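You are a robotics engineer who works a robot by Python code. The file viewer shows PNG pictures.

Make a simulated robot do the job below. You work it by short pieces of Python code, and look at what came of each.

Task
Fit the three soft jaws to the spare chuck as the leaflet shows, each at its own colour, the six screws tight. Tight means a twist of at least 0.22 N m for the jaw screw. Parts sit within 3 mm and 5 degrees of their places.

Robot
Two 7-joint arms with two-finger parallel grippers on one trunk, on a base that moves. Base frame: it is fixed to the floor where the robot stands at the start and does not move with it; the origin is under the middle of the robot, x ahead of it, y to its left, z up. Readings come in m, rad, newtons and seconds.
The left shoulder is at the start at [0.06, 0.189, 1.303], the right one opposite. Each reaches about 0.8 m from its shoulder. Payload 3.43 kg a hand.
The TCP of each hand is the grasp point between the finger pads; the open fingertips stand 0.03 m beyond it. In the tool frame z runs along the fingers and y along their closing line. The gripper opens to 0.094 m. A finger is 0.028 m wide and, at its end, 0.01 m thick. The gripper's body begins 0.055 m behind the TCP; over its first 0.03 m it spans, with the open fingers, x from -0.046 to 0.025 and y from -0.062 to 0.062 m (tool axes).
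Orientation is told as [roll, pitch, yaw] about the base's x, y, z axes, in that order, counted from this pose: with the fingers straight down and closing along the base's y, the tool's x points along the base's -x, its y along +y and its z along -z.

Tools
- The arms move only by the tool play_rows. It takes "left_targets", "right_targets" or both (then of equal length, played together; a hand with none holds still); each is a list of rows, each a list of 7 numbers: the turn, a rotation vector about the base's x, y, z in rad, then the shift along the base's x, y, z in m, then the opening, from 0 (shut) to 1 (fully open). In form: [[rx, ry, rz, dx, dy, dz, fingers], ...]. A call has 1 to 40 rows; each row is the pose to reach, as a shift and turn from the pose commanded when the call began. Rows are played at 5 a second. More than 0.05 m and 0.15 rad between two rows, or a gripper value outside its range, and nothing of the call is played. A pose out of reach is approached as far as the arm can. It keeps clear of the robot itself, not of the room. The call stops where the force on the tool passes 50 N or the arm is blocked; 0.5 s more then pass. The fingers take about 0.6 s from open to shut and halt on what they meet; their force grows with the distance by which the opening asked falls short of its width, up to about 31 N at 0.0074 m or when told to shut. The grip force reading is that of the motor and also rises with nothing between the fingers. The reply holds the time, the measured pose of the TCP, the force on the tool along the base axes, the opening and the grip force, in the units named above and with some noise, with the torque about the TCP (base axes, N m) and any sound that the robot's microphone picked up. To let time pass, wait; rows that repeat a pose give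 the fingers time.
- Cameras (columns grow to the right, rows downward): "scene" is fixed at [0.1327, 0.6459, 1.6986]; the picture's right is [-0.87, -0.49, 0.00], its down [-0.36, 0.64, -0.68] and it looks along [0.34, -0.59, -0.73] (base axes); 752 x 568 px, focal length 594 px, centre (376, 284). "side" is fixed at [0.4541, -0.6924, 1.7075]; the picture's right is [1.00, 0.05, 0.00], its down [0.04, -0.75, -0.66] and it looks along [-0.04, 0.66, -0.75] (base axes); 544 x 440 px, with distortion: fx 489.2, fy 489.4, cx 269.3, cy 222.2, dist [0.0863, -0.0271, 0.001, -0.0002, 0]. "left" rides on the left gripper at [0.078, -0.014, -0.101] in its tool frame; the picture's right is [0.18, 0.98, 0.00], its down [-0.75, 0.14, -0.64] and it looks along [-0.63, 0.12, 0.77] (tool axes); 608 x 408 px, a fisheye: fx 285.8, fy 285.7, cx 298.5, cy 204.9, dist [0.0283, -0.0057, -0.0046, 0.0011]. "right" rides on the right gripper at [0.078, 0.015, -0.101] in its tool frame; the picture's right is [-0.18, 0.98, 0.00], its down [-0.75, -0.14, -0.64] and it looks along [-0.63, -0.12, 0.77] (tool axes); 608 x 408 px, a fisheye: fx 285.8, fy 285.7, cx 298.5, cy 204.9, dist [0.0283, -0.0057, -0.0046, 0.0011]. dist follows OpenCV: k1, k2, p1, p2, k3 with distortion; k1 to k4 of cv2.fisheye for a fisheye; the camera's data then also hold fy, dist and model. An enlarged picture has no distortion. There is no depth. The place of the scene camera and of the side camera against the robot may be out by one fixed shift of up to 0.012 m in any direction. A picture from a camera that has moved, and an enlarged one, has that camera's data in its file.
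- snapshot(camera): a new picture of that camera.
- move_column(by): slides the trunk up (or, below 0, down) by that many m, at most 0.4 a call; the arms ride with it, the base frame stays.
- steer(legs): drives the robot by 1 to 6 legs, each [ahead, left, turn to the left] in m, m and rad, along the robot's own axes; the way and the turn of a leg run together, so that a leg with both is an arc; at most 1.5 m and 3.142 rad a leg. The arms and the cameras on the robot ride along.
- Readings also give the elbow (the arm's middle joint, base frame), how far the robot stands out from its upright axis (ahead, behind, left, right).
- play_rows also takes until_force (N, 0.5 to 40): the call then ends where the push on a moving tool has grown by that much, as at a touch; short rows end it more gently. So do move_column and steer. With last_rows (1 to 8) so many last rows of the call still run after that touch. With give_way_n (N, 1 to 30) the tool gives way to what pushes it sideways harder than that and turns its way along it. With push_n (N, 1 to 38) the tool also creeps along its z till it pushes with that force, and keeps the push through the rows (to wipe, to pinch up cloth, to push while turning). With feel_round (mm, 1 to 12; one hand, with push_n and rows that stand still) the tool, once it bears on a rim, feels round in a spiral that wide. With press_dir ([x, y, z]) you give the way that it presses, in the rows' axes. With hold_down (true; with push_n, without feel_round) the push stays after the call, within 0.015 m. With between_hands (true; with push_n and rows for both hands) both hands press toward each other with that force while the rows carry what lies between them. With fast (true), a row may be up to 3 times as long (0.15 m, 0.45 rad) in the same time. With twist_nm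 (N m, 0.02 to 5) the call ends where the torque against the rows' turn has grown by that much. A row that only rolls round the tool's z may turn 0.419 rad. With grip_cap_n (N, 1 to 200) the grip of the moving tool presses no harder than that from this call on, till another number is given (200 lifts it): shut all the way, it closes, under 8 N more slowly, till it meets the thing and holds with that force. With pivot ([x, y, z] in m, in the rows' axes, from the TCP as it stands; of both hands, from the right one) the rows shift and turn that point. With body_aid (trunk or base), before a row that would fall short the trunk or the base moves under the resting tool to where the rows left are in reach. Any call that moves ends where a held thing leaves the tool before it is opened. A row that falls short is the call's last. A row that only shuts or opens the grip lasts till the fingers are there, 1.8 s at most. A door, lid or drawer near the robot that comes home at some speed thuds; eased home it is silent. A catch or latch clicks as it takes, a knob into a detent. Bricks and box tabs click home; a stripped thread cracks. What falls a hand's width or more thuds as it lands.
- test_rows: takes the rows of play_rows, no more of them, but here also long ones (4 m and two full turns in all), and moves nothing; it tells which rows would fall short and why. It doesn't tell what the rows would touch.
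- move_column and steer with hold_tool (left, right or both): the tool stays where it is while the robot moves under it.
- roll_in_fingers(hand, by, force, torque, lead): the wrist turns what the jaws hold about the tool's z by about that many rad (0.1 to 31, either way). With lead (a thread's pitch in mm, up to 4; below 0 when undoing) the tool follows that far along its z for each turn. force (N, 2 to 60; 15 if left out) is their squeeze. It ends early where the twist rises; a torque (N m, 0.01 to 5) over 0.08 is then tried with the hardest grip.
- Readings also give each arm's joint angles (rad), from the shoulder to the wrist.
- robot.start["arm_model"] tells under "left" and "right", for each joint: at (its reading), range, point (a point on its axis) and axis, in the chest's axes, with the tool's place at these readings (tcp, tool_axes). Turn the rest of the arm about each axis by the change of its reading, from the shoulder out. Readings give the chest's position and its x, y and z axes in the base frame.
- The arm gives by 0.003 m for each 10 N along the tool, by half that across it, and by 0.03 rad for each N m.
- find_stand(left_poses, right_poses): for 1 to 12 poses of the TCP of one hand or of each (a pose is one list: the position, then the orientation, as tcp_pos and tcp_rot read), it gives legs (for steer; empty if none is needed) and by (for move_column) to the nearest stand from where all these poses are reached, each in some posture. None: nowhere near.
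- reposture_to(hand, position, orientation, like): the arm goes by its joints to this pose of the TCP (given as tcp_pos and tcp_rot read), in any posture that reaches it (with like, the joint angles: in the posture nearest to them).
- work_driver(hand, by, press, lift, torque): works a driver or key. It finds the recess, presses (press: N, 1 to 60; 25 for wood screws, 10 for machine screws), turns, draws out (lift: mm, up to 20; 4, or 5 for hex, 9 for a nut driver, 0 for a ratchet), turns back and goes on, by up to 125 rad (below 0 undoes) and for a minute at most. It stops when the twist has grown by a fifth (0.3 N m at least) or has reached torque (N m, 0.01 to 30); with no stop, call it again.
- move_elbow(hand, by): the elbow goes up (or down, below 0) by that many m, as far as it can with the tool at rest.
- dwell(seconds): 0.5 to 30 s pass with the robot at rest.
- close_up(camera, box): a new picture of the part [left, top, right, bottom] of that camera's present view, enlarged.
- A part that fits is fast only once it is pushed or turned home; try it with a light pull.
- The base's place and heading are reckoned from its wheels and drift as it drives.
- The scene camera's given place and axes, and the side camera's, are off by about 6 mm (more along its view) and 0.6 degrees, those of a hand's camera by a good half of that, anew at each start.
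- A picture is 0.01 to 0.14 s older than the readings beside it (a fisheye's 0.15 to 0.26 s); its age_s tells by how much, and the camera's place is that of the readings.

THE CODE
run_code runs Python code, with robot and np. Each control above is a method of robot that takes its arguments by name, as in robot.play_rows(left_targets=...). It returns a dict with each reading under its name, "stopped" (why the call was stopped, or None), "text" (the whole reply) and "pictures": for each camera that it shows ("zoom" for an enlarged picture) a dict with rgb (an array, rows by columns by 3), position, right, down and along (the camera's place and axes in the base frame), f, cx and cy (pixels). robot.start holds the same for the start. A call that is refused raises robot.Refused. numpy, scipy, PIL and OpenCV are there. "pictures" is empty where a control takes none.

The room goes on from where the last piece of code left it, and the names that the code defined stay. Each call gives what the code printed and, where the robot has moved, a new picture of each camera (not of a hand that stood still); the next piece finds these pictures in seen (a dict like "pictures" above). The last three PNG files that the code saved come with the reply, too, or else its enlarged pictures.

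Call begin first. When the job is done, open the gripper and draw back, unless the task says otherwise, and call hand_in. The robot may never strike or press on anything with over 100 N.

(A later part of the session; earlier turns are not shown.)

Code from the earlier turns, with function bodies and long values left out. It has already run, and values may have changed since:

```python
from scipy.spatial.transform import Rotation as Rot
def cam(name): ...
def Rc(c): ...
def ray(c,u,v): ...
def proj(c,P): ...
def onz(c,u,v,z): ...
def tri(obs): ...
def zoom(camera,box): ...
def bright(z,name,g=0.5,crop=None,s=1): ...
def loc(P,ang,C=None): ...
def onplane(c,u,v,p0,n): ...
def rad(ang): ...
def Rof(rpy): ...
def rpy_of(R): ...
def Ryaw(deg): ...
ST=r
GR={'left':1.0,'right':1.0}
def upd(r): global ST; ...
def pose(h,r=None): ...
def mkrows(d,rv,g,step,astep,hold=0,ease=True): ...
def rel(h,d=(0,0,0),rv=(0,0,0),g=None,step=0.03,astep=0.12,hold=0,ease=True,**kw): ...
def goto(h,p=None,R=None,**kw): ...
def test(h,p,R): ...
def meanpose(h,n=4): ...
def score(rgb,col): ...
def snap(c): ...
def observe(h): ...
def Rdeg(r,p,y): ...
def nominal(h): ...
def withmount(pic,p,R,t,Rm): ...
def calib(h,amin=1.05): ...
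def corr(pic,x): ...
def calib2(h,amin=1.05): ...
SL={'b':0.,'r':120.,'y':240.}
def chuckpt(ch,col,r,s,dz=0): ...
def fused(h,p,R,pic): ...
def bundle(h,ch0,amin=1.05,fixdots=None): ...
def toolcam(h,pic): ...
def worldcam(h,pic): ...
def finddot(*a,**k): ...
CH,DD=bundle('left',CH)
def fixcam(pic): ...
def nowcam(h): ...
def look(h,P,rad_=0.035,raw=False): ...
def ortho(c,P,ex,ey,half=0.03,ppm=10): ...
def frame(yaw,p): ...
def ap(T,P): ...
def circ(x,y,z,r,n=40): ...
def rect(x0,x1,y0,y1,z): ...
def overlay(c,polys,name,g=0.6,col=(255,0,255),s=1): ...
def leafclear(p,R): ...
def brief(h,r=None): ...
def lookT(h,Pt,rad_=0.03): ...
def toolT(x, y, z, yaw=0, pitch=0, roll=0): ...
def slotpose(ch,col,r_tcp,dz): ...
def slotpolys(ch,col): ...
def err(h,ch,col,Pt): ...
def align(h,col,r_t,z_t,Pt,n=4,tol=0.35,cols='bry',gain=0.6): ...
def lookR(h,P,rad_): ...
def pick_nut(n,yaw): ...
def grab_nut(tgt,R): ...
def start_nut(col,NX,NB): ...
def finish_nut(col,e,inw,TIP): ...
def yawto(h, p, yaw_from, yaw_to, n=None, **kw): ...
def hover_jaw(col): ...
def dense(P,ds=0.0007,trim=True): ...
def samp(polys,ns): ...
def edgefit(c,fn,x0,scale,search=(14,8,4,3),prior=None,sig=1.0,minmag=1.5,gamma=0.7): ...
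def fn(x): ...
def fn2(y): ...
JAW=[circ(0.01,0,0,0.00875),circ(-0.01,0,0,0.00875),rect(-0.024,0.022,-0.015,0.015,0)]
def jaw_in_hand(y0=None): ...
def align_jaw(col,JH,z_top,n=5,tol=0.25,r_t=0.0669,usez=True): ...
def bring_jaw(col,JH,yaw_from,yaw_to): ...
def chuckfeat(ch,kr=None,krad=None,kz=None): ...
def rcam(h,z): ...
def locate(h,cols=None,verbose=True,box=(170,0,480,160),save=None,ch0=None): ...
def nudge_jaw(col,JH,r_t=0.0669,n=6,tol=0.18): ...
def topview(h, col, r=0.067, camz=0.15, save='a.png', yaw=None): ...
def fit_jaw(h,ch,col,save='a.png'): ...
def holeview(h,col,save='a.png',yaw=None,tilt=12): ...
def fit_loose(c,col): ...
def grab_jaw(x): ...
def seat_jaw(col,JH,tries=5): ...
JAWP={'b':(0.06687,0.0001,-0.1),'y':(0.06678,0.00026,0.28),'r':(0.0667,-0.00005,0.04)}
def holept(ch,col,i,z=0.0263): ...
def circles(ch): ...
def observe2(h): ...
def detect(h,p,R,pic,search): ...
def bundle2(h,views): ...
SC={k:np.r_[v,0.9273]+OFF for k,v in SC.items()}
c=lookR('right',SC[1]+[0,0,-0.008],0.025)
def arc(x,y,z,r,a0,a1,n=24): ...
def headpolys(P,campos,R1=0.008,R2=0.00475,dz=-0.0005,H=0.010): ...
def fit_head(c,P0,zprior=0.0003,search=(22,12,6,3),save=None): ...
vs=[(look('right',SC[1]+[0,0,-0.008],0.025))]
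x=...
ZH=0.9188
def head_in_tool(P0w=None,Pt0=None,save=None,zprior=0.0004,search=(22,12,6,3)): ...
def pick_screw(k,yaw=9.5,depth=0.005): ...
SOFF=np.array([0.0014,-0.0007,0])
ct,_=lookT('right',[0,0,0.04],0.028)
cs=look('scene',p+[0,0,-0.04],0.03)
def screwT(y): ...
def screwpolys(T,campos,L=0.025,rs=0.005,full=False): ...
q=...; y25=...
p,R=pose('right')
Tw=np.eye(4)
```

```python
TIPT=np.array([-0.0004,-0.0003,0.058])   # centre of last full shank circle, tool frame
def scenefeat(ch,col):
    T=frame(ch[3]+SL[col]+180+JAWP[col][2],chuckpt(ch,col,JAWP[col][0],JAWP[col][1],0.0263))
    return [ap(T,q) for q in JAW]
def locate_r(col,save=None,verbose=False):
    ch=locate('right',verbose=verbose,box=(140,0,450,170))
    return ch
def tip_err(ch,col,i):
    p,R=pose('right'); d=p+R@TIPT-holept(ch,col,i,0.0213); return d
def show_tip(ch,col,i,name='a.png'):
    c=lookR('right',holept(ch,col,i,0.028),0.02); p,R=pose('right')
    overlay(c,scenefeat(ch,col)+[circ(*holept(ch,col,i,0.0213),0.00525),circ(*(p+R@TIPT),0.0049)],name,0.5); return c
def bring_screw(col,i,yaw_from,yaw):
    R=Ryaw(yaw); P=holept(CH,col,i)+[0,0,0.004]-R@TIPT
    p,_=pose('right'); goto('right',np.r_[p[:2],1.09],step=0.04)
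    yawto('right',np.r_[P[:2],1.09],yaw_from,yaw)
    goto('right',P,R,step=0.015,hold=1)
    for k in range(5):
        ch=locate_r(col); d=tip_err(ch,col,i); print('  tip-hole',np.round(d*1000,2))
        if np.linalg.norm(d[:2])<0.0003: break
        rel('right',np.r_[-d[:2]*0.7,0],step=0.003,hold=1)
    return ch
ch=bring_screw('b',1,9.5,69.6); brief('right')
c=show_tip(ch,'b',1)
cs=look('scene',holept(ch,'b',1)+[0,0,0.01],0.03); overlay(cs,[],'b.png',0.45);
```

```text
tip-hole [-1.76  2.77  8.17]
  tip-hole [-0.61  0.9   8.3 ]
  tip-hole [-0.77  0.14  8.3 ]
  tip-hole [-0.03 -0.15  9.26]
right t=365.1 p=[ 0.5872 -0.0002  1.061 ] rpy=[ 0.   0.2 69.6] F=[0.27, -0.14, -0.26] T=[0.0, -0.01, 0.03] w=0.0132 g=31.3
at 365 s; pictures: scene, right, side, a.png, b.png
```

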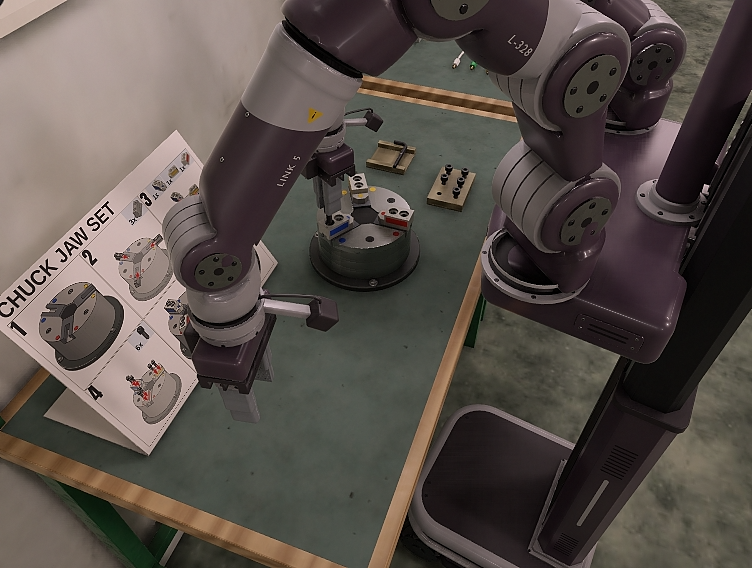

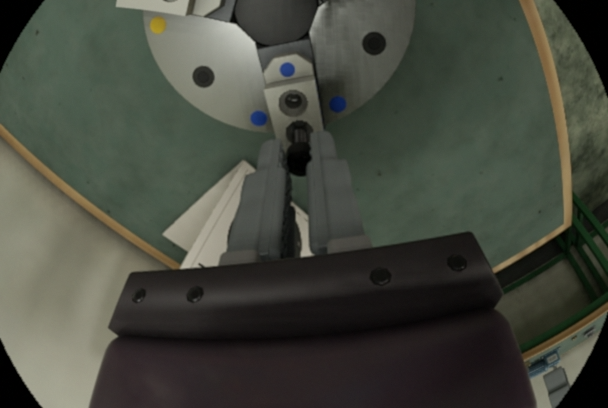

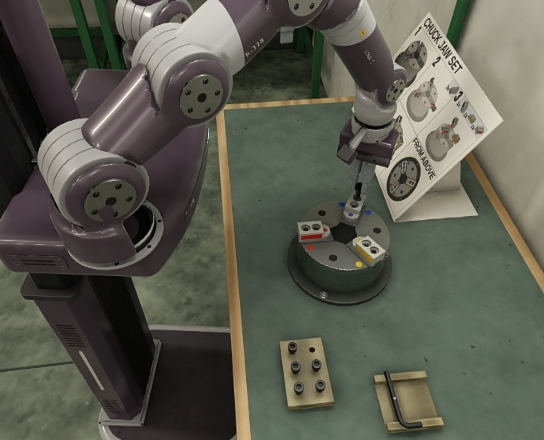

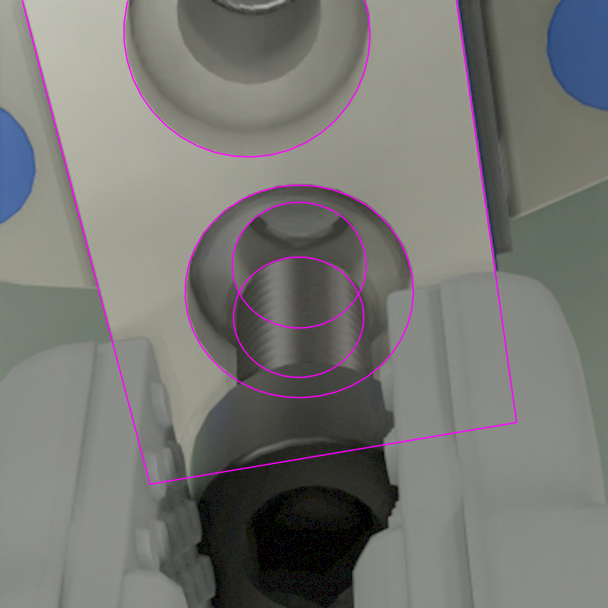

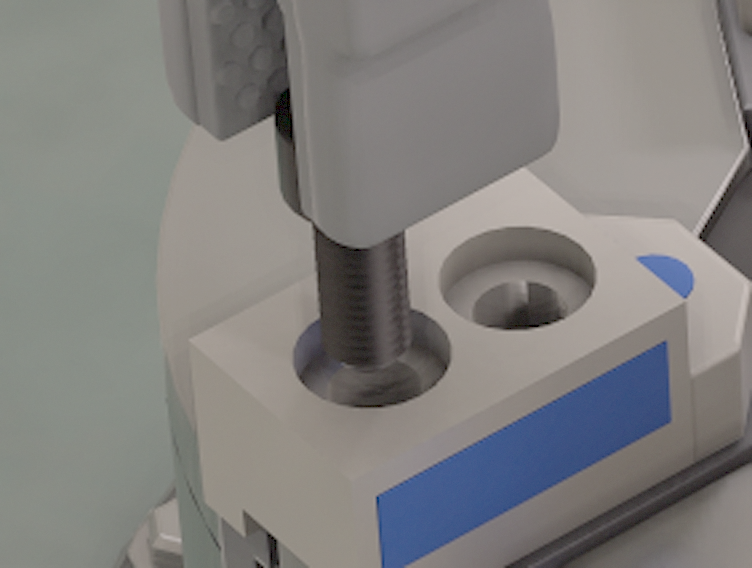

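```python
def tie(c,ch,col,sel=None):
    # shift a fixed camera so that the jaw top fits
    polys=scenefeat(ch,col)
    f=lambda y:[q+y[0]*c['right']+y[1]*c['down'] for q in polys]
    y,q=edgefit(c,f,[0,0],[1e-3]*2,search=(18,10,5,3),minmag=1.0)
    c2=dict(c); c2['position']=c['position']-y[0]*c['right']-y[1]*c['down']; print(' tie',y*1000,q); return c2
def shankpolys(Tip,tilt,campos,z0=0.001,z1=0.016,rs=0.0049,tip=True):
    ax=np.array([tilt[0],tilt[1],1.]); ax/=np.linalg.norm(ax); v=campos-Tip; u=np.cross(ax,v); u/=np.linalg.norm(u)
    return [np.array([Tip+s*rs*u+z0*ax,Tip+s*rs*u+z1*ax]) for s in(-1,1)]
cs2=tie(cs,ch,'b'); cd=tie(look('side',holept(ch,'b',1)+[0,0,0.01],0.03),ch,'b')
p,R=pose('right'); P=p+R@TIPT
for cc,nm in ((cs2,'a.png'),(cd,'b.png')):
    u=np.cross([0,0,1],cc['position']-P); u/=np.linalg.norm(u)
    f=lambda y:shankpolys(P+y[0]*u,y[1]*u[:2],cc['position'],rs=y[2])
    y,q=edgefit(cc,f,[0,0,0.0049],[1e-3,0.01,1e-3],search=(12,8,4,3),prior=[0.01,0.1,0.0003],minmag=0.8,gamma=0.5); print(u,y[0]*1000,np.degrees(y[1]),y[2]*1000,q)
    overlay(cc,f(y)+scenefeat(ch,'b')+[circ(*(P+y[0]*u),0.0049),circ(*(P+y[0]*u-[0,0,0.0015]),0.0035)],nm,0.45)
print(R)
```

```text
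tie [0.0681 0.7125] (246, 298, 0.25)
 tie [0.7733 1.777 ] (258, 298, 0.32)
[-0.8142 -0.5806  0.    ] -0.54765141039078 0.11581027556985328 4.903692126602998 (39, 42, 0.25)
[ 0.9806 -0.1963  0.    ] -0.010284110053935026 -1.154422312462141 4.87532558357262 (42, 42, 0.21)
[[-0.3483 -0.9374 -0.001 ]
 [-0.9374  0.3483 -0.0028]
 [ 0.003   0.     -1.    ]]
at 365 s; pictures: a.png, b.png
```

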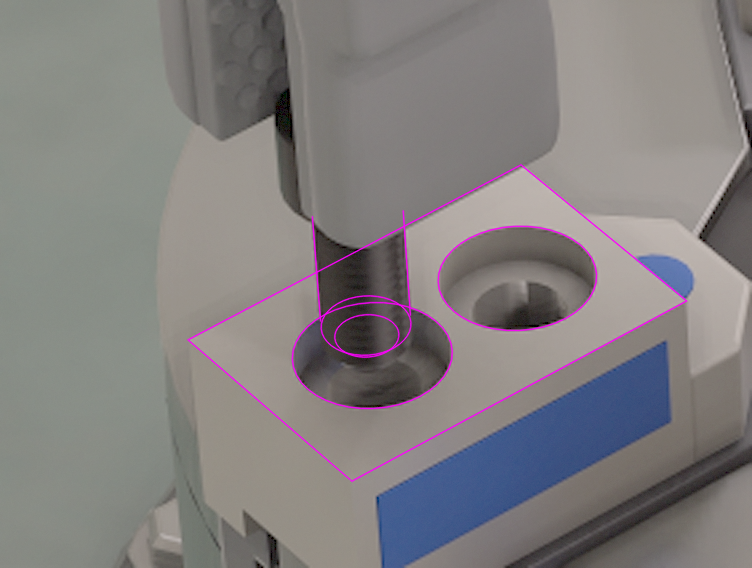

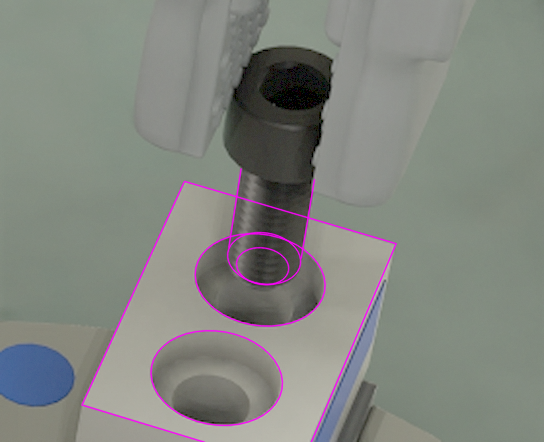

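```python
TIPT=np.array([-0.0011,-0.0002,0.0595])
def servo_tip(col,i,zt,n=5,tol=0.00025):
    for k in range(n+1):
        ch=locate_r(col); d=tip_err(ch,col,i); print('  tip-hole',np.round(d*1000,2))
        if k==n or (np.linalg.norm(d[:2])<tol and abs(d[2]-zt)<0.001): break
        dz=zt-d[2]
        rel('right',np.r_[-d[:2]*0.7,dz if abs(dz)>0.001 else 0.5*dz],step=0.002,hold=1)
    return ch,d
ch,d=servo_tip('b',1,0.003)
r=rel('right',[0,0,-0.008],step=0.0008,ease=False,until_force=2.5); brief('right')
ch=locate_r('b'); print(tip_err(ch,'b',1)*1000, ST['right_mean force'])
c=show_tip(ch,'b',1)
```

```text
tip-hole [0.12 0.54 7.74]
  tip-hole [ 0.79 -0.14  2.54]
  tip-hole [-0.13 -0.01  2.54]
right t=370.7 p=[ 0.5863 -0.0019  1.0483] rpy=[ 0.   0.2 69.6] F=[0.0, -0.5, -0.3] T=[0.01, -0.02, 0.01] w=0.0132 g=31.0
[-1.4616  0.3104 -4.6794] [-0.05, 0.18, -0.58]
at 371 s; pictures: scene, right, side, a.png
```

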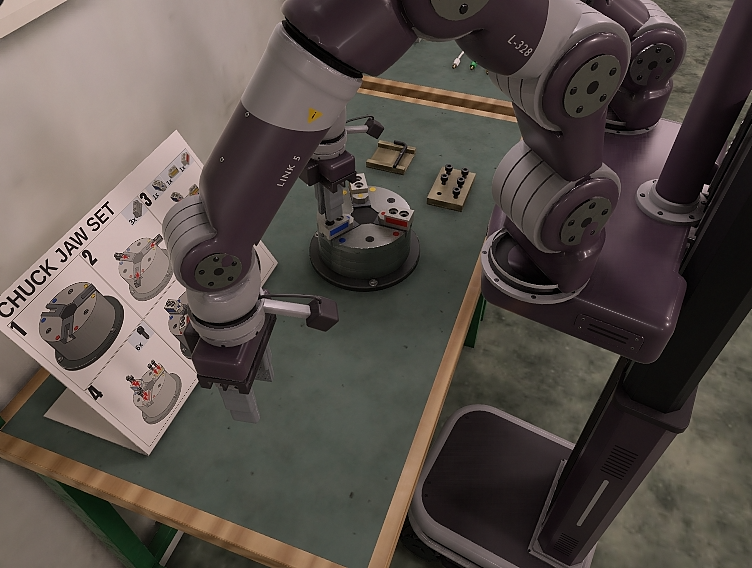

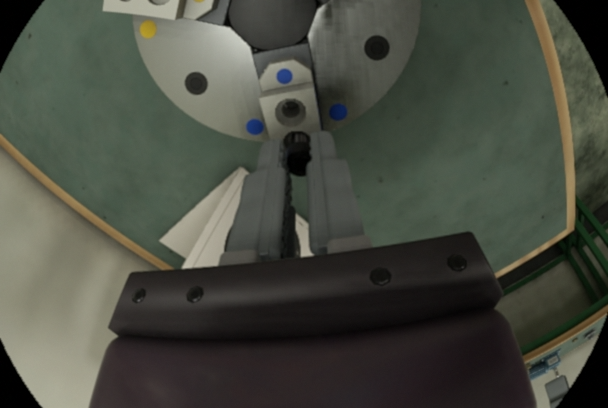

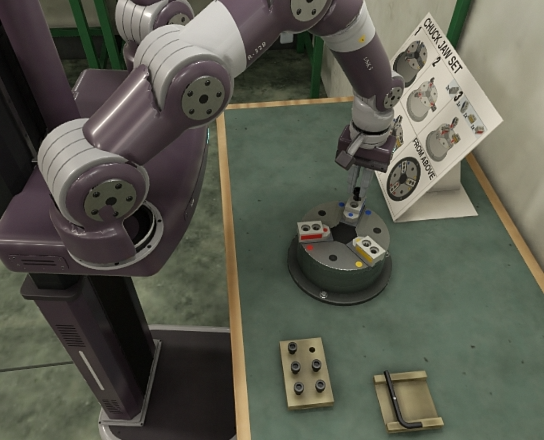

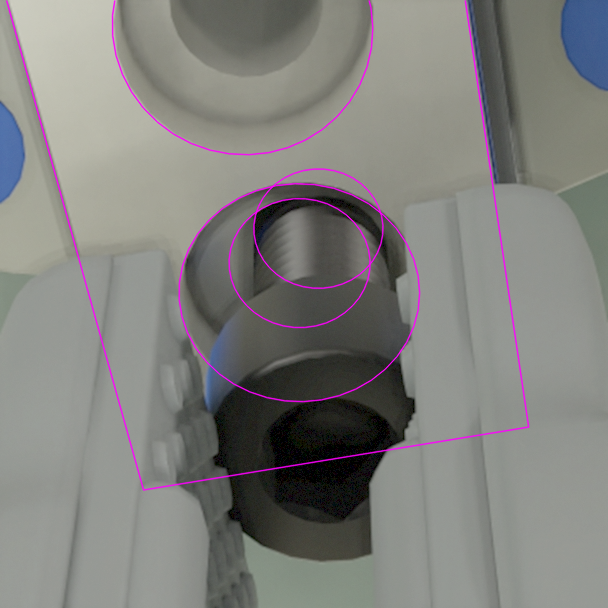

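```python
def servo_axis(col,i,Pt,n=4,tol=0.0003):
    for k in range(n+1):
        ch=locate_r(col); p,R=pose('right'); d=p+R@Pt-holept(ch,col,i,0.0213); print('  axis-hole',np.round(d*1000,2),ST['right_mean force'])
        if k==n or np.linalg.norm(d[:2])<tol: break
        rel('right',np.r_[-d[:2]*0.7,0],step=0.002,hold=1)
    return ch,d
MID=np.array([-0.0008,0.0,0.050])
servo_axis('b',1,MID)
r=rel('right',[0,0,-0.008],step=0.001,ease=False,until_force=2.5); brief('right')
if not r['stopped']:
    servo_axis('b',1,MID)
    r=rel('right',[0,0,-0.008],step=0.0008,ease=False,until_force=2.5); brief('right')
ch=locate_r('b'); print(tip_err(ch,'b',1)*1000, ST['right_mean force'])
c=show_tip(ch,'b',1)
cd=look('side',holept(ch,'b',1)+[0,0,0.005],0.03); overlay(cd,[],'b.png',0.45);
```

```text
axis-hole [-1.75  0.16  4.83] [-0.11, 0.17, -0.46]
  axis-hole [-0.28  0.34  3.88] [-0.08, -0.09, 0.27]
  axis-hole [-0.21  0.36  3.85] [0.11, 0.31, -0.31]
  axis-hole [-0.19  0.36  3.86] [0.13, -0.18, -0.18]
  axis-hole [-0.19  0.35  3.87] [0.05, -0.53, 0.08]
right t=377.8 p=[ 0.5872 -0.0021  1.0405] rpy=[ 0.   0.2 69.6] F=[-0.1, 0.0, -0.3] T=[0.0, 0.03, 0.02] w=0.0132 g=31.2
  axis-hole [-0.08 -0.61 -3.71] [-0.03, -0.08, -0.38]
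  axis-hole [-0.06 -0.69 -3.67] [0.32, 0.03, -0.36]
  axis-hole [ 0.98  0.4  -3.69] [-0.02, -0.16, -0.32]
  axis-hole [ 0.12 -0.33 -3.66] [0.08, -0.34, -0.17]
  axis-hole [ 0.09 -0.33 -3.68] [0.01, 0.17, -0.52]
right t=384.5 p=[ 0.5874 -0.0008  1.0361] rpy=[ 0.   0.2 69.6] F=[0.2, -0.6, 0.3] T=[-0.04, -0.02, 0.02] w=0.0132 g=30.6 | stopped in row 7 (right hand): the force on the tool changed by as much as was asked; the commanded pose now lies on the row's line, as far along as the tool got
[  0.1747   0.6411 -16.3451] [0.47, -0.99, -0.03]
at 385 s; pictures: scene, right, side, a.png, b.png
```

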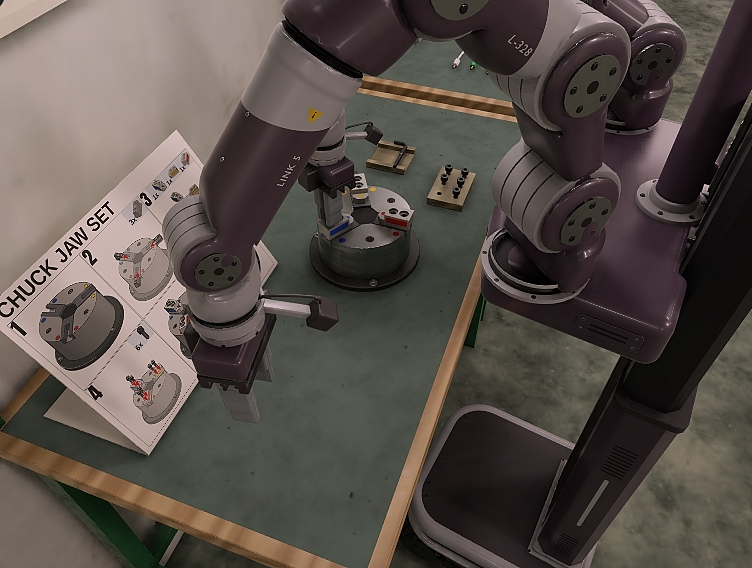

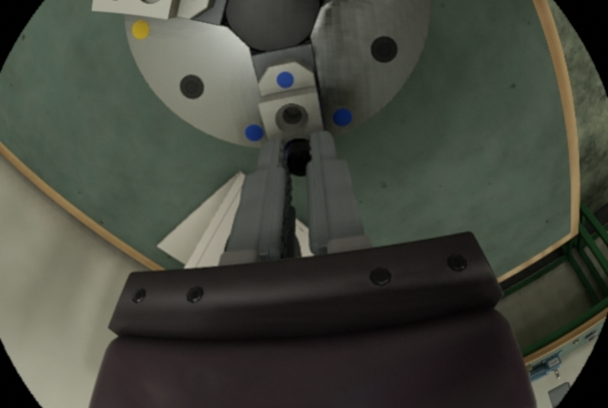

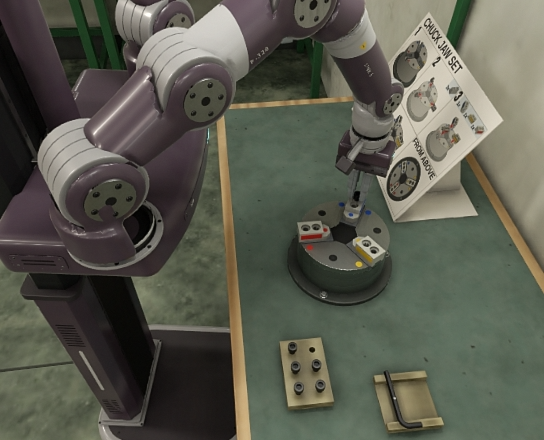

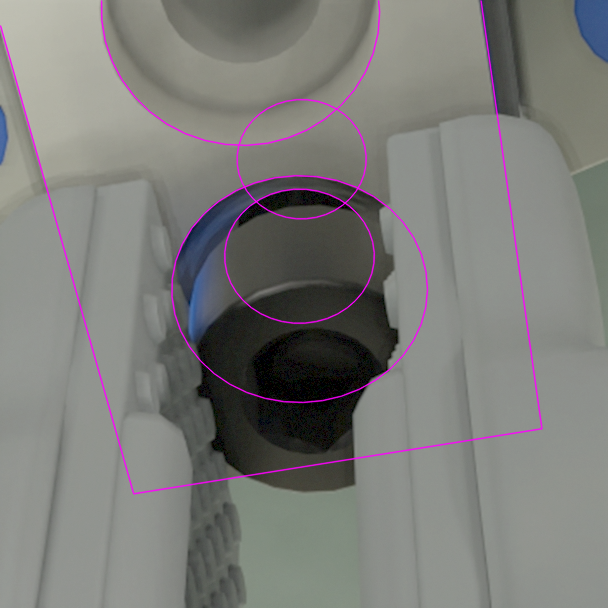

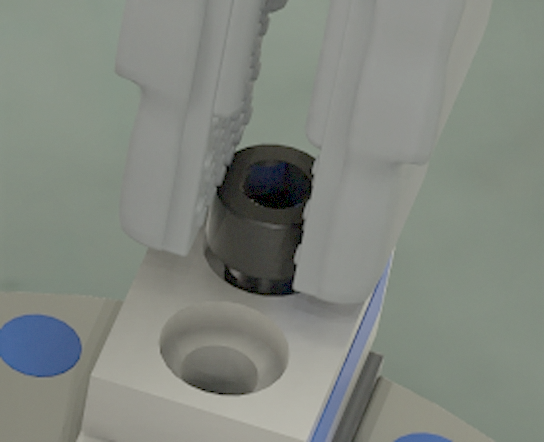

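```python
def head_height(col,i,z0,ch=None,save=None,h='right'):
    ch=locate_r(col) if ch is None else ch
    P=holept(ch,col,i,z0); c=lookR(h,P+[0,0,-0.004],0.02)
    x,q=fit_head(c,P,0.003,search=(22,12,6,3),save=save)
    return (x[:3]-holept(ch,col,i,0.0263))*1000,q
rel('right',[0,0,-0.0006],step=0.001,hold=2); brief('right')
r=upd(robot.roll_in_fingers(hand='right',by=6.3,force=15,lead=1.5)); print(r['text'])
GR['right']=r['right_gripper_width']/0.094
cd=look('side',holept(ch,'b',1)+[0,0,0.005],0.03); overlay(cd,[],'b.png',0.45);
```

```text
right t=385.7 p=[ 0.5873 -0.0007  1.0361] rpy=[-0.1  0.1 69.6] F=[1.52, -0.43, 2.41] T=[0.0, -0.1, -0.02] w=0.0132 g=31.3
time: 402.6
left_tcp_pos: [0.4214, 0.4004, 1.1495]
left_tcp_rot: [-0.001, 0.004, 0.347]
left_wrist_force: [-0.6, 0.5, -0.1]
left_mean force: [-0.13, -0.07, -0.15]
left_wrist_torque: [0.04, 0.0, -0.03]
left_gripper_width: 0.043
left_grip_force: 0.1
left_joint angles: [0.935, 0.241, 0.443, 1.794, -0.003, 0.668, -0.592]
left_elbow: [0.3048, 0.2425, 1.5483]
right_tcp_pos: [0.5889, -0.0002, 1.0347]
right_tcp_rot: [-0.003, -0.003, -1.94]
right_wrist_force: [-0.4, 0.8, -0.5]
right_mean force: [-0.03, -0.07, -0.01]
right_wrist_torque: [0.02, 0.0, 0.04]
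right_gripper_width: 0.0227
right_grip_force: 0.1
right_joint angles: [-0.611, 0.904, 0.12, 1.51, 0.003, 0.611, 2.552]
right_elbow: [0.4374, -0.1075, 1.4444]
trunk travel left (down, up): [-0.864, 0.126]
robot x, y, heading: [0.1522, -0.079, 0.007]
stands out: [0.505, 0.259, 0.535, 0.278]
chest position: [0.153, -0.0781, 1.2918]
chest axes: [[1.0, 0.0057, -0.0013], [-0.0057, 1.0, -0.0017], [0.0013, 0.0017, 1.0]]
fingers rolled: 6.283
strokes: 3
at 403 s; pictures: scene, right, side, b.png
```

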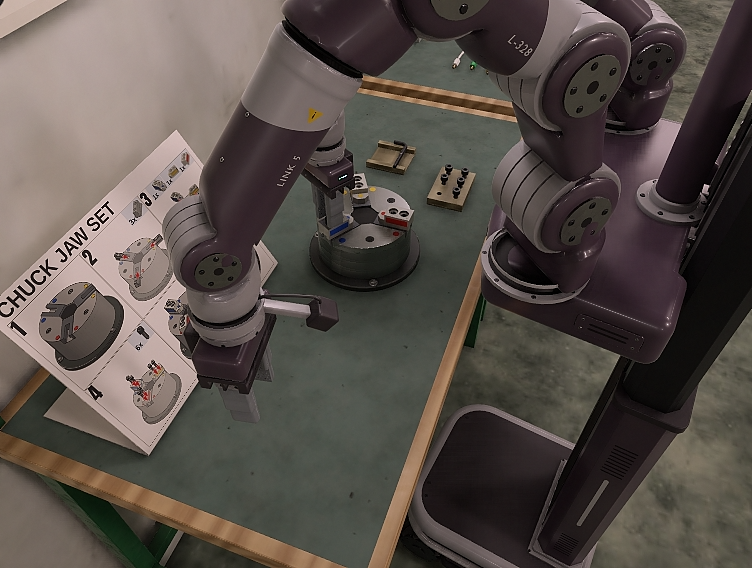

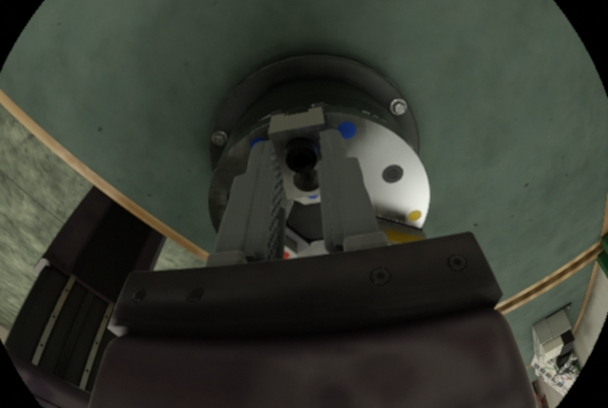

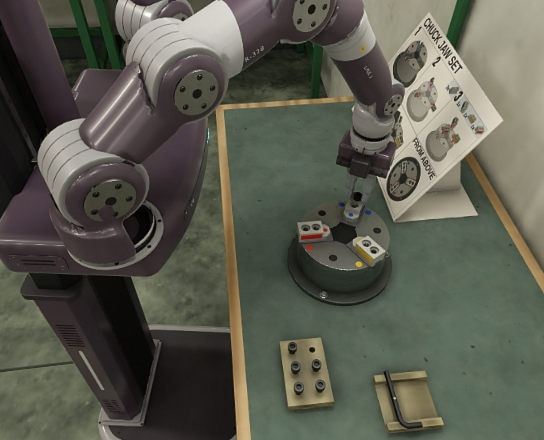

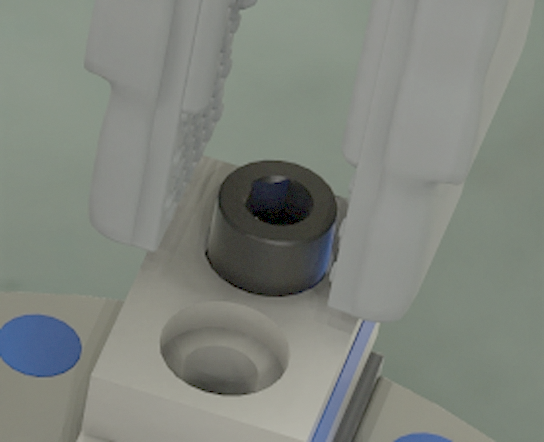

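```python
def jawpolys(ch,col,y=None):
    y=np.r_[JAWP[col]] if y is None else y
    T=frame(ch[3]+SL[col]+180+y[2],chuckpt(ch,col,y[0],y[1],0.0263)); return [ap(T,q) for q in JAW]
def headz(h,ch,col,i,z0,save=None,c=None,search=(30,16,8,4,3)):
    P=holept(ch,col,i,0.0263+z0)
    c=lookR(h,P+[0,0,-0.003],0.022) if c is None else c
    def f(x):
        Q=P+[x[1],x[2],x[0]-z0]; a=np.degrees(np.arctan2(c['position'][1]-Q[1],c['position'][0]-Q[0]))
        return [arc(Q[0],Q[1],Q[2]-0.0005,0.008,a+95,a+265),arc(Q[0],Q[1],Q[2],0.0047,a-110,a+110)]
    best=None
    for dz in (-0.003,-0.0015,0,0.0015,0.003):
        try: x,q=edgefit(c,f,[z0+dz,0,0],[1e-3]*3,search=(8,5,3),prior=[0.02,0.0001,0.0001],minmag=0.8,gamma=0.5,sig=1.3)
        except Exception: continue
        sc=q[0]*(1 if q[2]<0.5 else 0.5)-10*q[2]
        if np.isfinite(sc) and (best is None or sc>best[0]): best=(sc,x,q)
    _,x,q=best
    if save: overlay(c,f(x)+jawpolys(ch,col),save,0.45)
    return np.round(x*1000,2),q
ch=locate('right',box=(190,60,450,250),save='b.png')
print(headz('right',ch,'b',1,0.0115,'a.png'))
p,R=pose('right'); print((p+R@np.array([0,0,0.03])-holept(ch,'b',1))*1000)
cd2=tie(cd,CH,'b'); print(headz('side',CH,'b',1,0.0115,'c.png',c=cd2))
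```

```text
locate [ 1.5291  0.079  -0.2704] -0.13 (95, 312, 0.21)
(array([10.11, -0.05,  0.15]), (44, 48, 0.5))
[-0.9989  0.3837  7.1499]
 tie [0.6284 0.6464] (228, 298, 0.49)
(array([ 9.74, -0.06,  0.  ]), (44, 48, 0.25))
at 403 s; pictures: scene, side, b.png, a.png, c.png
```

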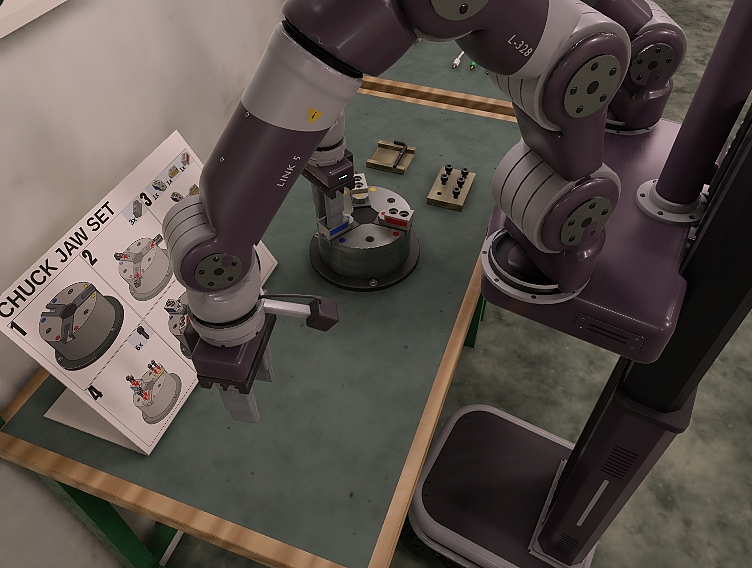

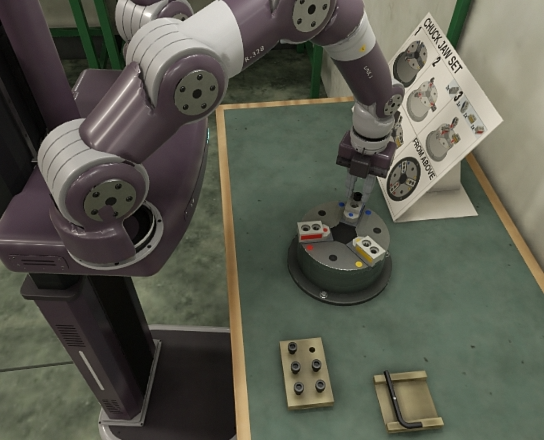

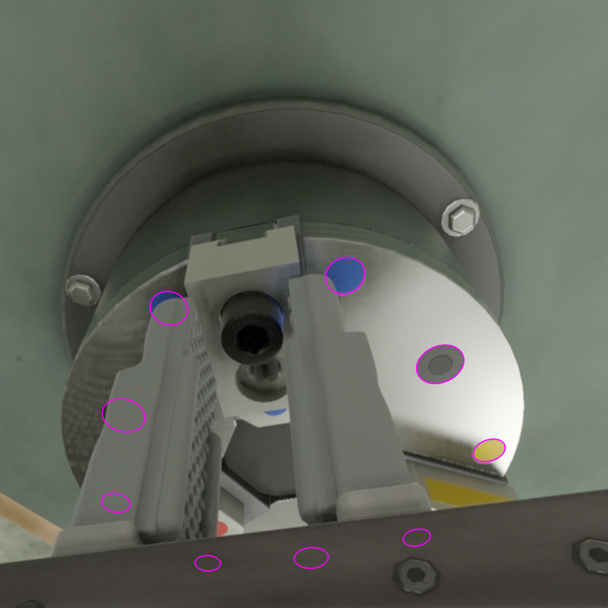

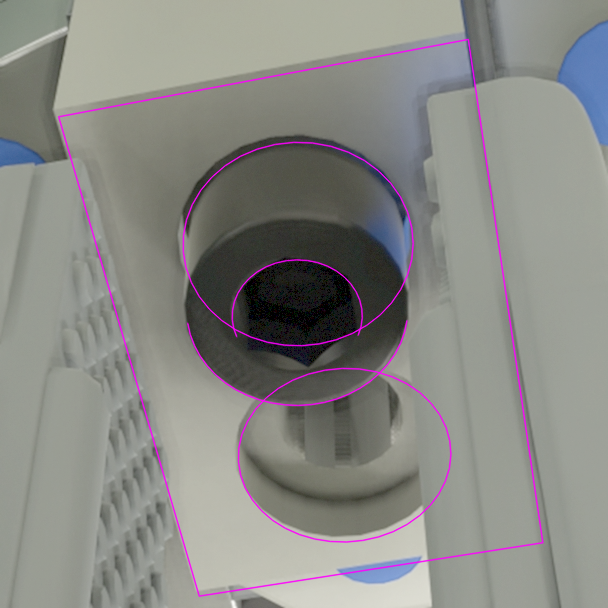

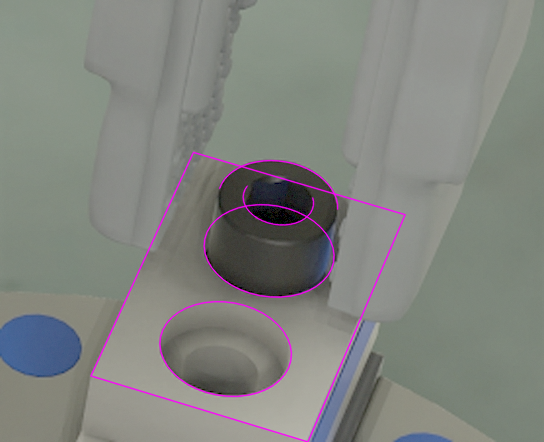

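```python
def rolltext(r): print([l for l in r['text'].split('\n') if not l.startswith(('time','left_','right_','trunk travel','robot x','stands out','chest '))])
rel('right',[0.0007,-0.0002,-0.001],step=0.002,hold=1)
r=upd(robot.roll_in_fingers(hand='right',by=18.0,force=15,lead=1.5)); brief('right')
GR['right']=r['right_gripper_width']/0.094
rel('right',[0,0,0.012],step=0.006)
p,R=pose('right'); y0=np.degrees(rpy_of(R)[2]); print(y0,ST['right_joint angles'])
yawto('right',p,y0,69.6); rel('right',hold=1)
ch=locate('right',box=(140,0,450,170))
print(headz('right',ch,'b',1,0.0058,'a.png'))
cd=look('side',holept(CH,'b',1)+[0,0,0.005],0.03); overlay(cd,[],'b.png',0.45);
```

```text
right t=465.1 p=[ 0.5883 -0.0002  1.0304] rpy=[ -0.2   0.9 -63.1] F=[-0.05, -0.39, 0.23] T=[-0.02, -0.01, -0.01] w=0.0227 g=0.0 | fingers rolled: 17.994 / strokes: 7
-63.13994902341671 [-0.602, 0.745, 0.417, 1.312, 0.028, 0.665, 1.688]
locate [-0.1373  0.0532  0.1262] -0.11 (165, 312, 0.25)
(array([6.17, 0.41, 0.73]), (44, 48, 0.26))
at 471 s; pictures: scene, right, side, a.png, b.png
```

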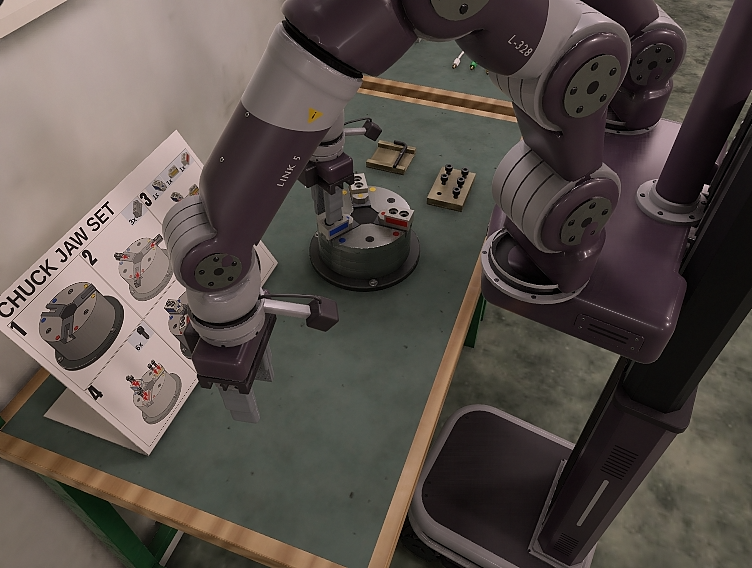

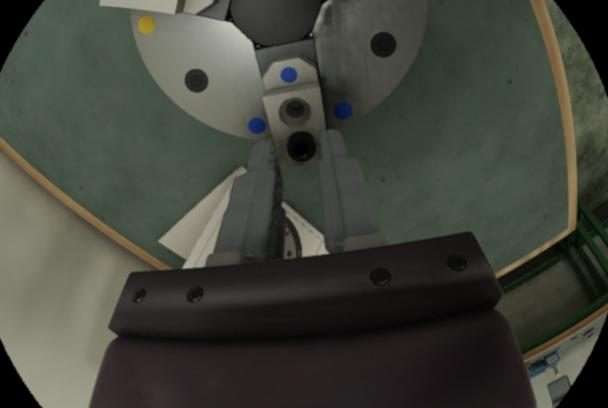

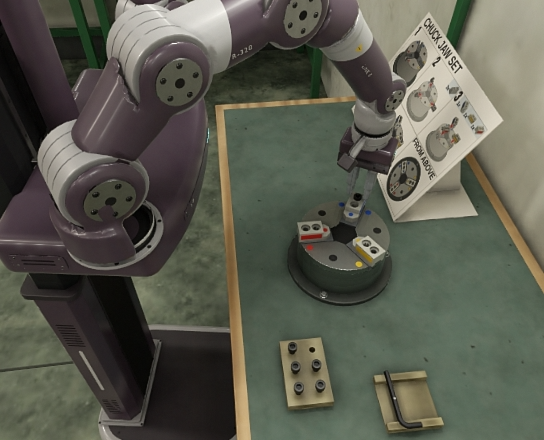

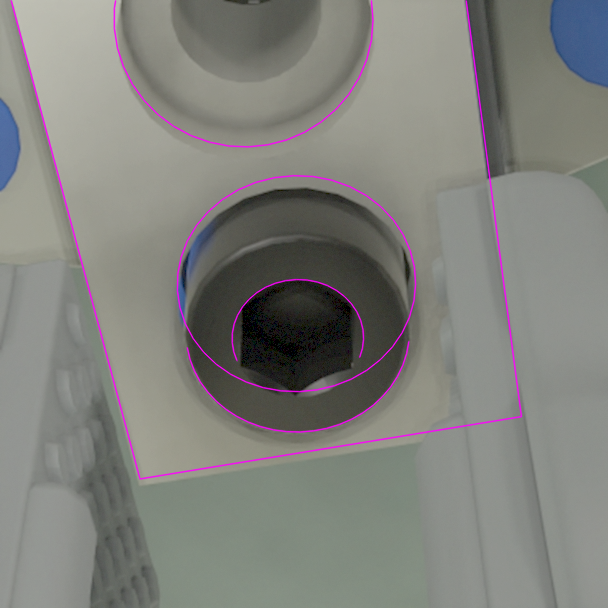

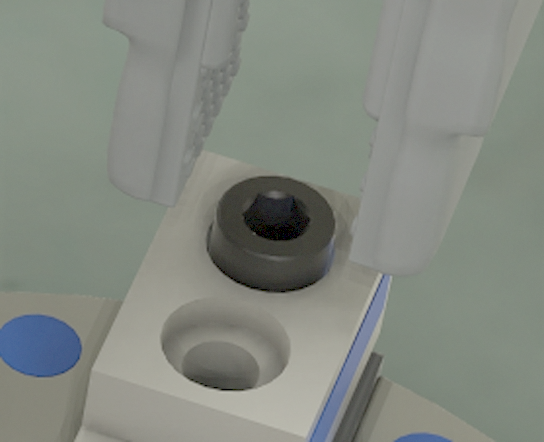

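```python
def update_jaw(h,ch,col,save=None):
    c=lookR(h,chuckpt(ch,col,0.062,0,0.026),0.03)
    def f(y):
        T=frame(ch[3]+SL[col]+180+y[2],chuckpt(ch,col,y[0],y[1],0.0263))
        return [ap(T,q) for q in [JAW[0],np.array([[-0.01,0.015,0],[0.022,0.015,0],[0.022,-0.015,0],[-0.01,-0.015,0]])]]
    y,q=edgefit(c,f,np.r_[JAWP[col]],[1e-3,1e-3,1],search=(14,8,4,3),prior=[0.01,0.001,0.5],minmag=1.0)
    print('  jaw',col,np.round(y*[1000,1000,1],2),q)
    if q[0]>100 and q[2]<0.7: JAWP[col]=tuple(y)
    if save: overlay(c,f(y),save)
    return y
update_jaw('right',ch,'b')
def screw_in_hand(depth,save='a.png'):
    global TIPT,MID
    ct,_=lookT('right',[0,0,0.04],0.028)
    f=lambda y:screwpolys(screwT(y),ct['position'],0.0253,0.0049)
    y,q=edgefit(ct,f,[0,0.0005,0.03-depth,0,0],[1e-3]*3+[1,1],search=(25,14,8,4,3),prior=[0.01,0.01,0.0003,3,3],minmag=1.0,gamma=0.5,sig=1.2)
    T=screwT(y); TIPT=ap(T,[0,0,0.0343])[0]; MID=ap(T,[0,0,0.025])[0]
    print('  screw',np.round(y[:3]*1000,2),np.round(y[3:],1),q,'tip',np.round(TIPT*1000,2)); overlay(ct,f(y),save,0.45); return y,q
def curyaw(h,near=0):
    y=np.degrees(rpy_of(pose(h)[1])[2]); return y+360*np.round((near-y)/360)
def fetch(k,depth,yaw_from):
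    p,_=pose('right'); goto('right',np.r_[p[:2],1.07],step=0.03)
    P=SC[k]+SOFF; yawto('right',np.r_[P[:2],1.06],yaw_from,9.5)
    t=pick_screw(k,depth=depth)
    if t is None: return None
    return screw_in_hand(0.03-t[2]-0.0006,'b.png')
SOFF=np.array([0.0010,-0.0003,0])
res_=fetch(2,0.0042,69.6)
```

```text
jaw b [67.89  0.02 -0.47] (171, 175, 0.25)
 hover [-0.4659  0.0279 34.1075] (70, 72, 0.22)
 low [ 0.2231 -0.2437 24.4535] (66, 72, 0.2)
 low [-0.3179 -0.0073 25.5581] (70, 72, 0.24)
 low [ 0.3476  0.7886 25.834 ] (72, 72, 0.23)
 low [ 0.5505  0.6672 26.2409] (71, 72, 0.24)
 low [ 0.2849 -0.4116 25.8367] (66, 72, 0.21)
right t=483.9 p=[ 0.4666 -0.2892  0.9458] rpy=[-0.1  0.2 10. ] F=[-0.1, 0.13, -0.16] T=[0.03, 0.0, -0.02] w=0.0132 g=31.1
 gripped [-0.6703 -1.3284 24.6196] (32, 72, 0.99)
right t=486.5 p=[ 0.4676 -0.2885  0.9739] rpy=[ 0.   0.2 10. ] F=[-0.5, 0.6, -0.4] T=[-0.01, 0.02, 0.02] w=0.0132 g=30.7
  screw [ 0.44  0.78 25.32] [-1.9 -2.2] (82, 84, 0.26) tip [-0.72 -0.56 59.58]
at 488 s; pictures: scene, right, side, a.png, b.png
```

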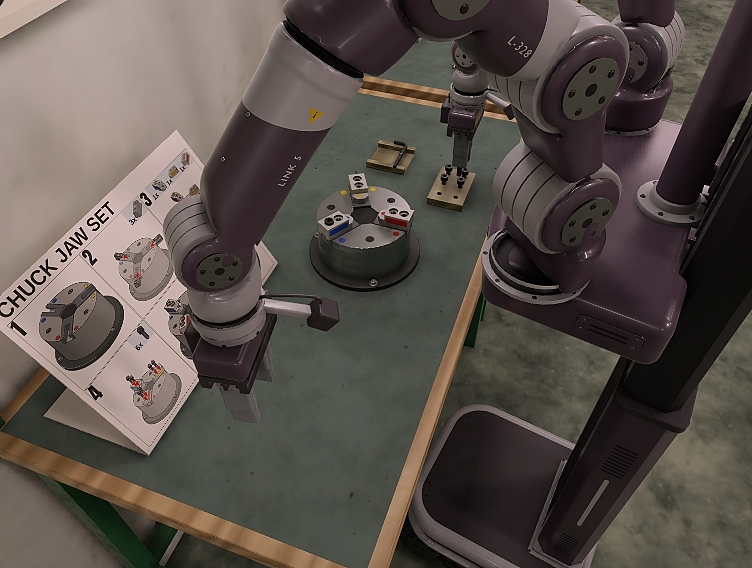

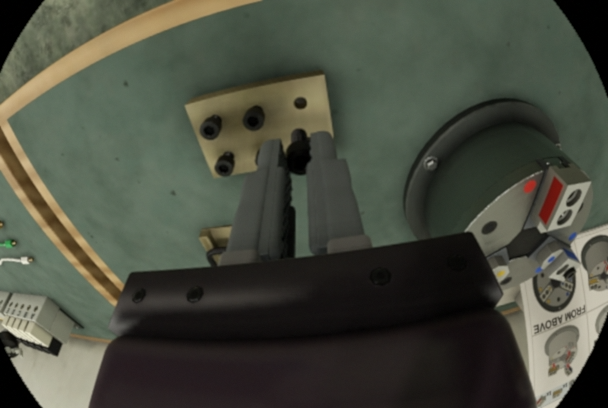

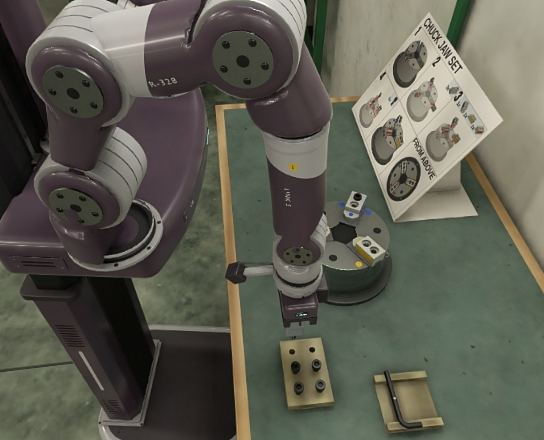

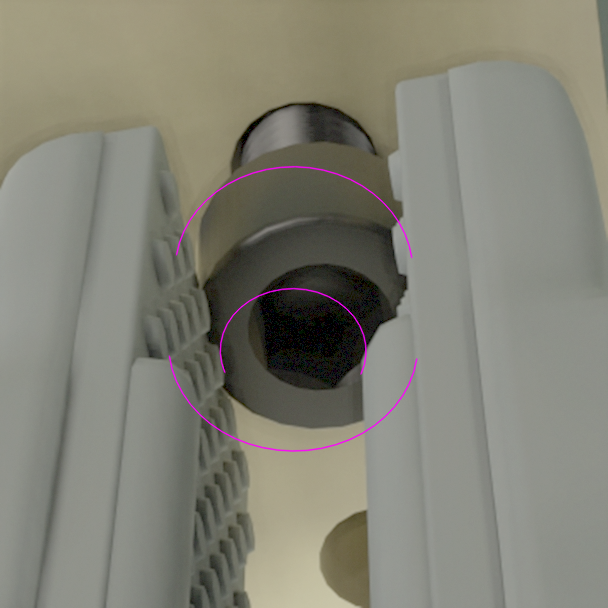

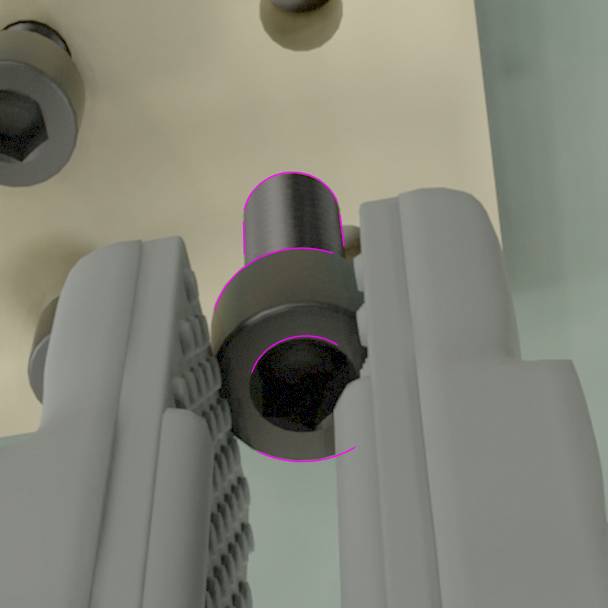

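```python
def insert_screw(col,i,yaw_from,yaw):
    R=Ryaw(yaw); P=holept(CH,col,i)+[0,0,0.009]-R@TIPT
    p,_=pose('right'); goto('right',np.r_[p[:2],1.10],step=0.04)
    yawto('right',np.r_[P[:2],1.095],yaw_from,yaw,hold=1)
    goto('right',P,R,step=0.015,hold=2)
    ch=locate_r(col); update_jaw('right',ch,col)
    ch,d=servo_tip(col,i,0.0085,n=2,tol=0.0012)
    ch,d=servo_tip(col,i,0.003,n=4,tol=0.0004)
    r=rel('right',[0,0,-0.008],step=0.0008,ease=False,until_force=2.5)
    if r['stopped']:
        brief('right'); ch=locate_r(col); print('caught at',tip_err(ch,col,i)*1000); show_tip(ch,col,i); return None
    servo_axis(col,i,MID,n=2,tol=0.0005)
    r=rel('right',[0,0,-0.008],step=0.001,ease=False,until_force=2.5)
    if not r['stopped']:
        servo_axis(col,i,MID,n=2,tol=0.0005)
        r=rel('right',[0,0,-0.008],step=0.0008,ease=False,until_force=2.5)
    brief('right'); ch=locate_r(col); d=tip_err(ch,col,i); print('tip',d*1000); show_tip(ch,col,i)
    return d
d=insert_screw('b',-1,9.5,69.6)
cd=look('side',holept(CH,'b',-1)+[0,0,0.005],0.03); overlay(cd,[],'b.png',0.45);
```

```text
jaw b [67.72  0.04 -0.45] (134, 175, 0.25)
  tip-hole [ 1.07 -0.54 13.55]
  tip-hole [-0.97 -0.27  8.24]
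  tip-hole [-0.99 -0.28  8.25]
  tip-hole [0.09 0.16 3.44]
  axis-hole [-0.43 -0.18  4.03] [-0.01, 0.28, -0.33]
  axis-hole [-1.44 -0.11 -4.  ] [0.57, -0.21, 0.0]
  axis-hole [-0.78 -0.41 -3.98] [0.24, -0.55, -0.08]
  axis-hole [ 0.13 -0.12 -3.97] [-0.05, 0.31, -0.19]
right t=506.8 p=[ 0.5838 -0.0185  1.0375] rpy=[ 0.4  0.2 69.3] F=[-1.3, 0.4, -1.7] T=[0.03, 0.13, -0.03] w=0.0132 g=31.1 | stopped in row 6 (right hand): the force on the tool changed by as much as was asked; the commanded pose now lies on the row's line, as far along as the tool got
tip [  1.1709   0.5384 -15.9079]
at 507 s; pictures: scene, right, side, a.png, b.png
```

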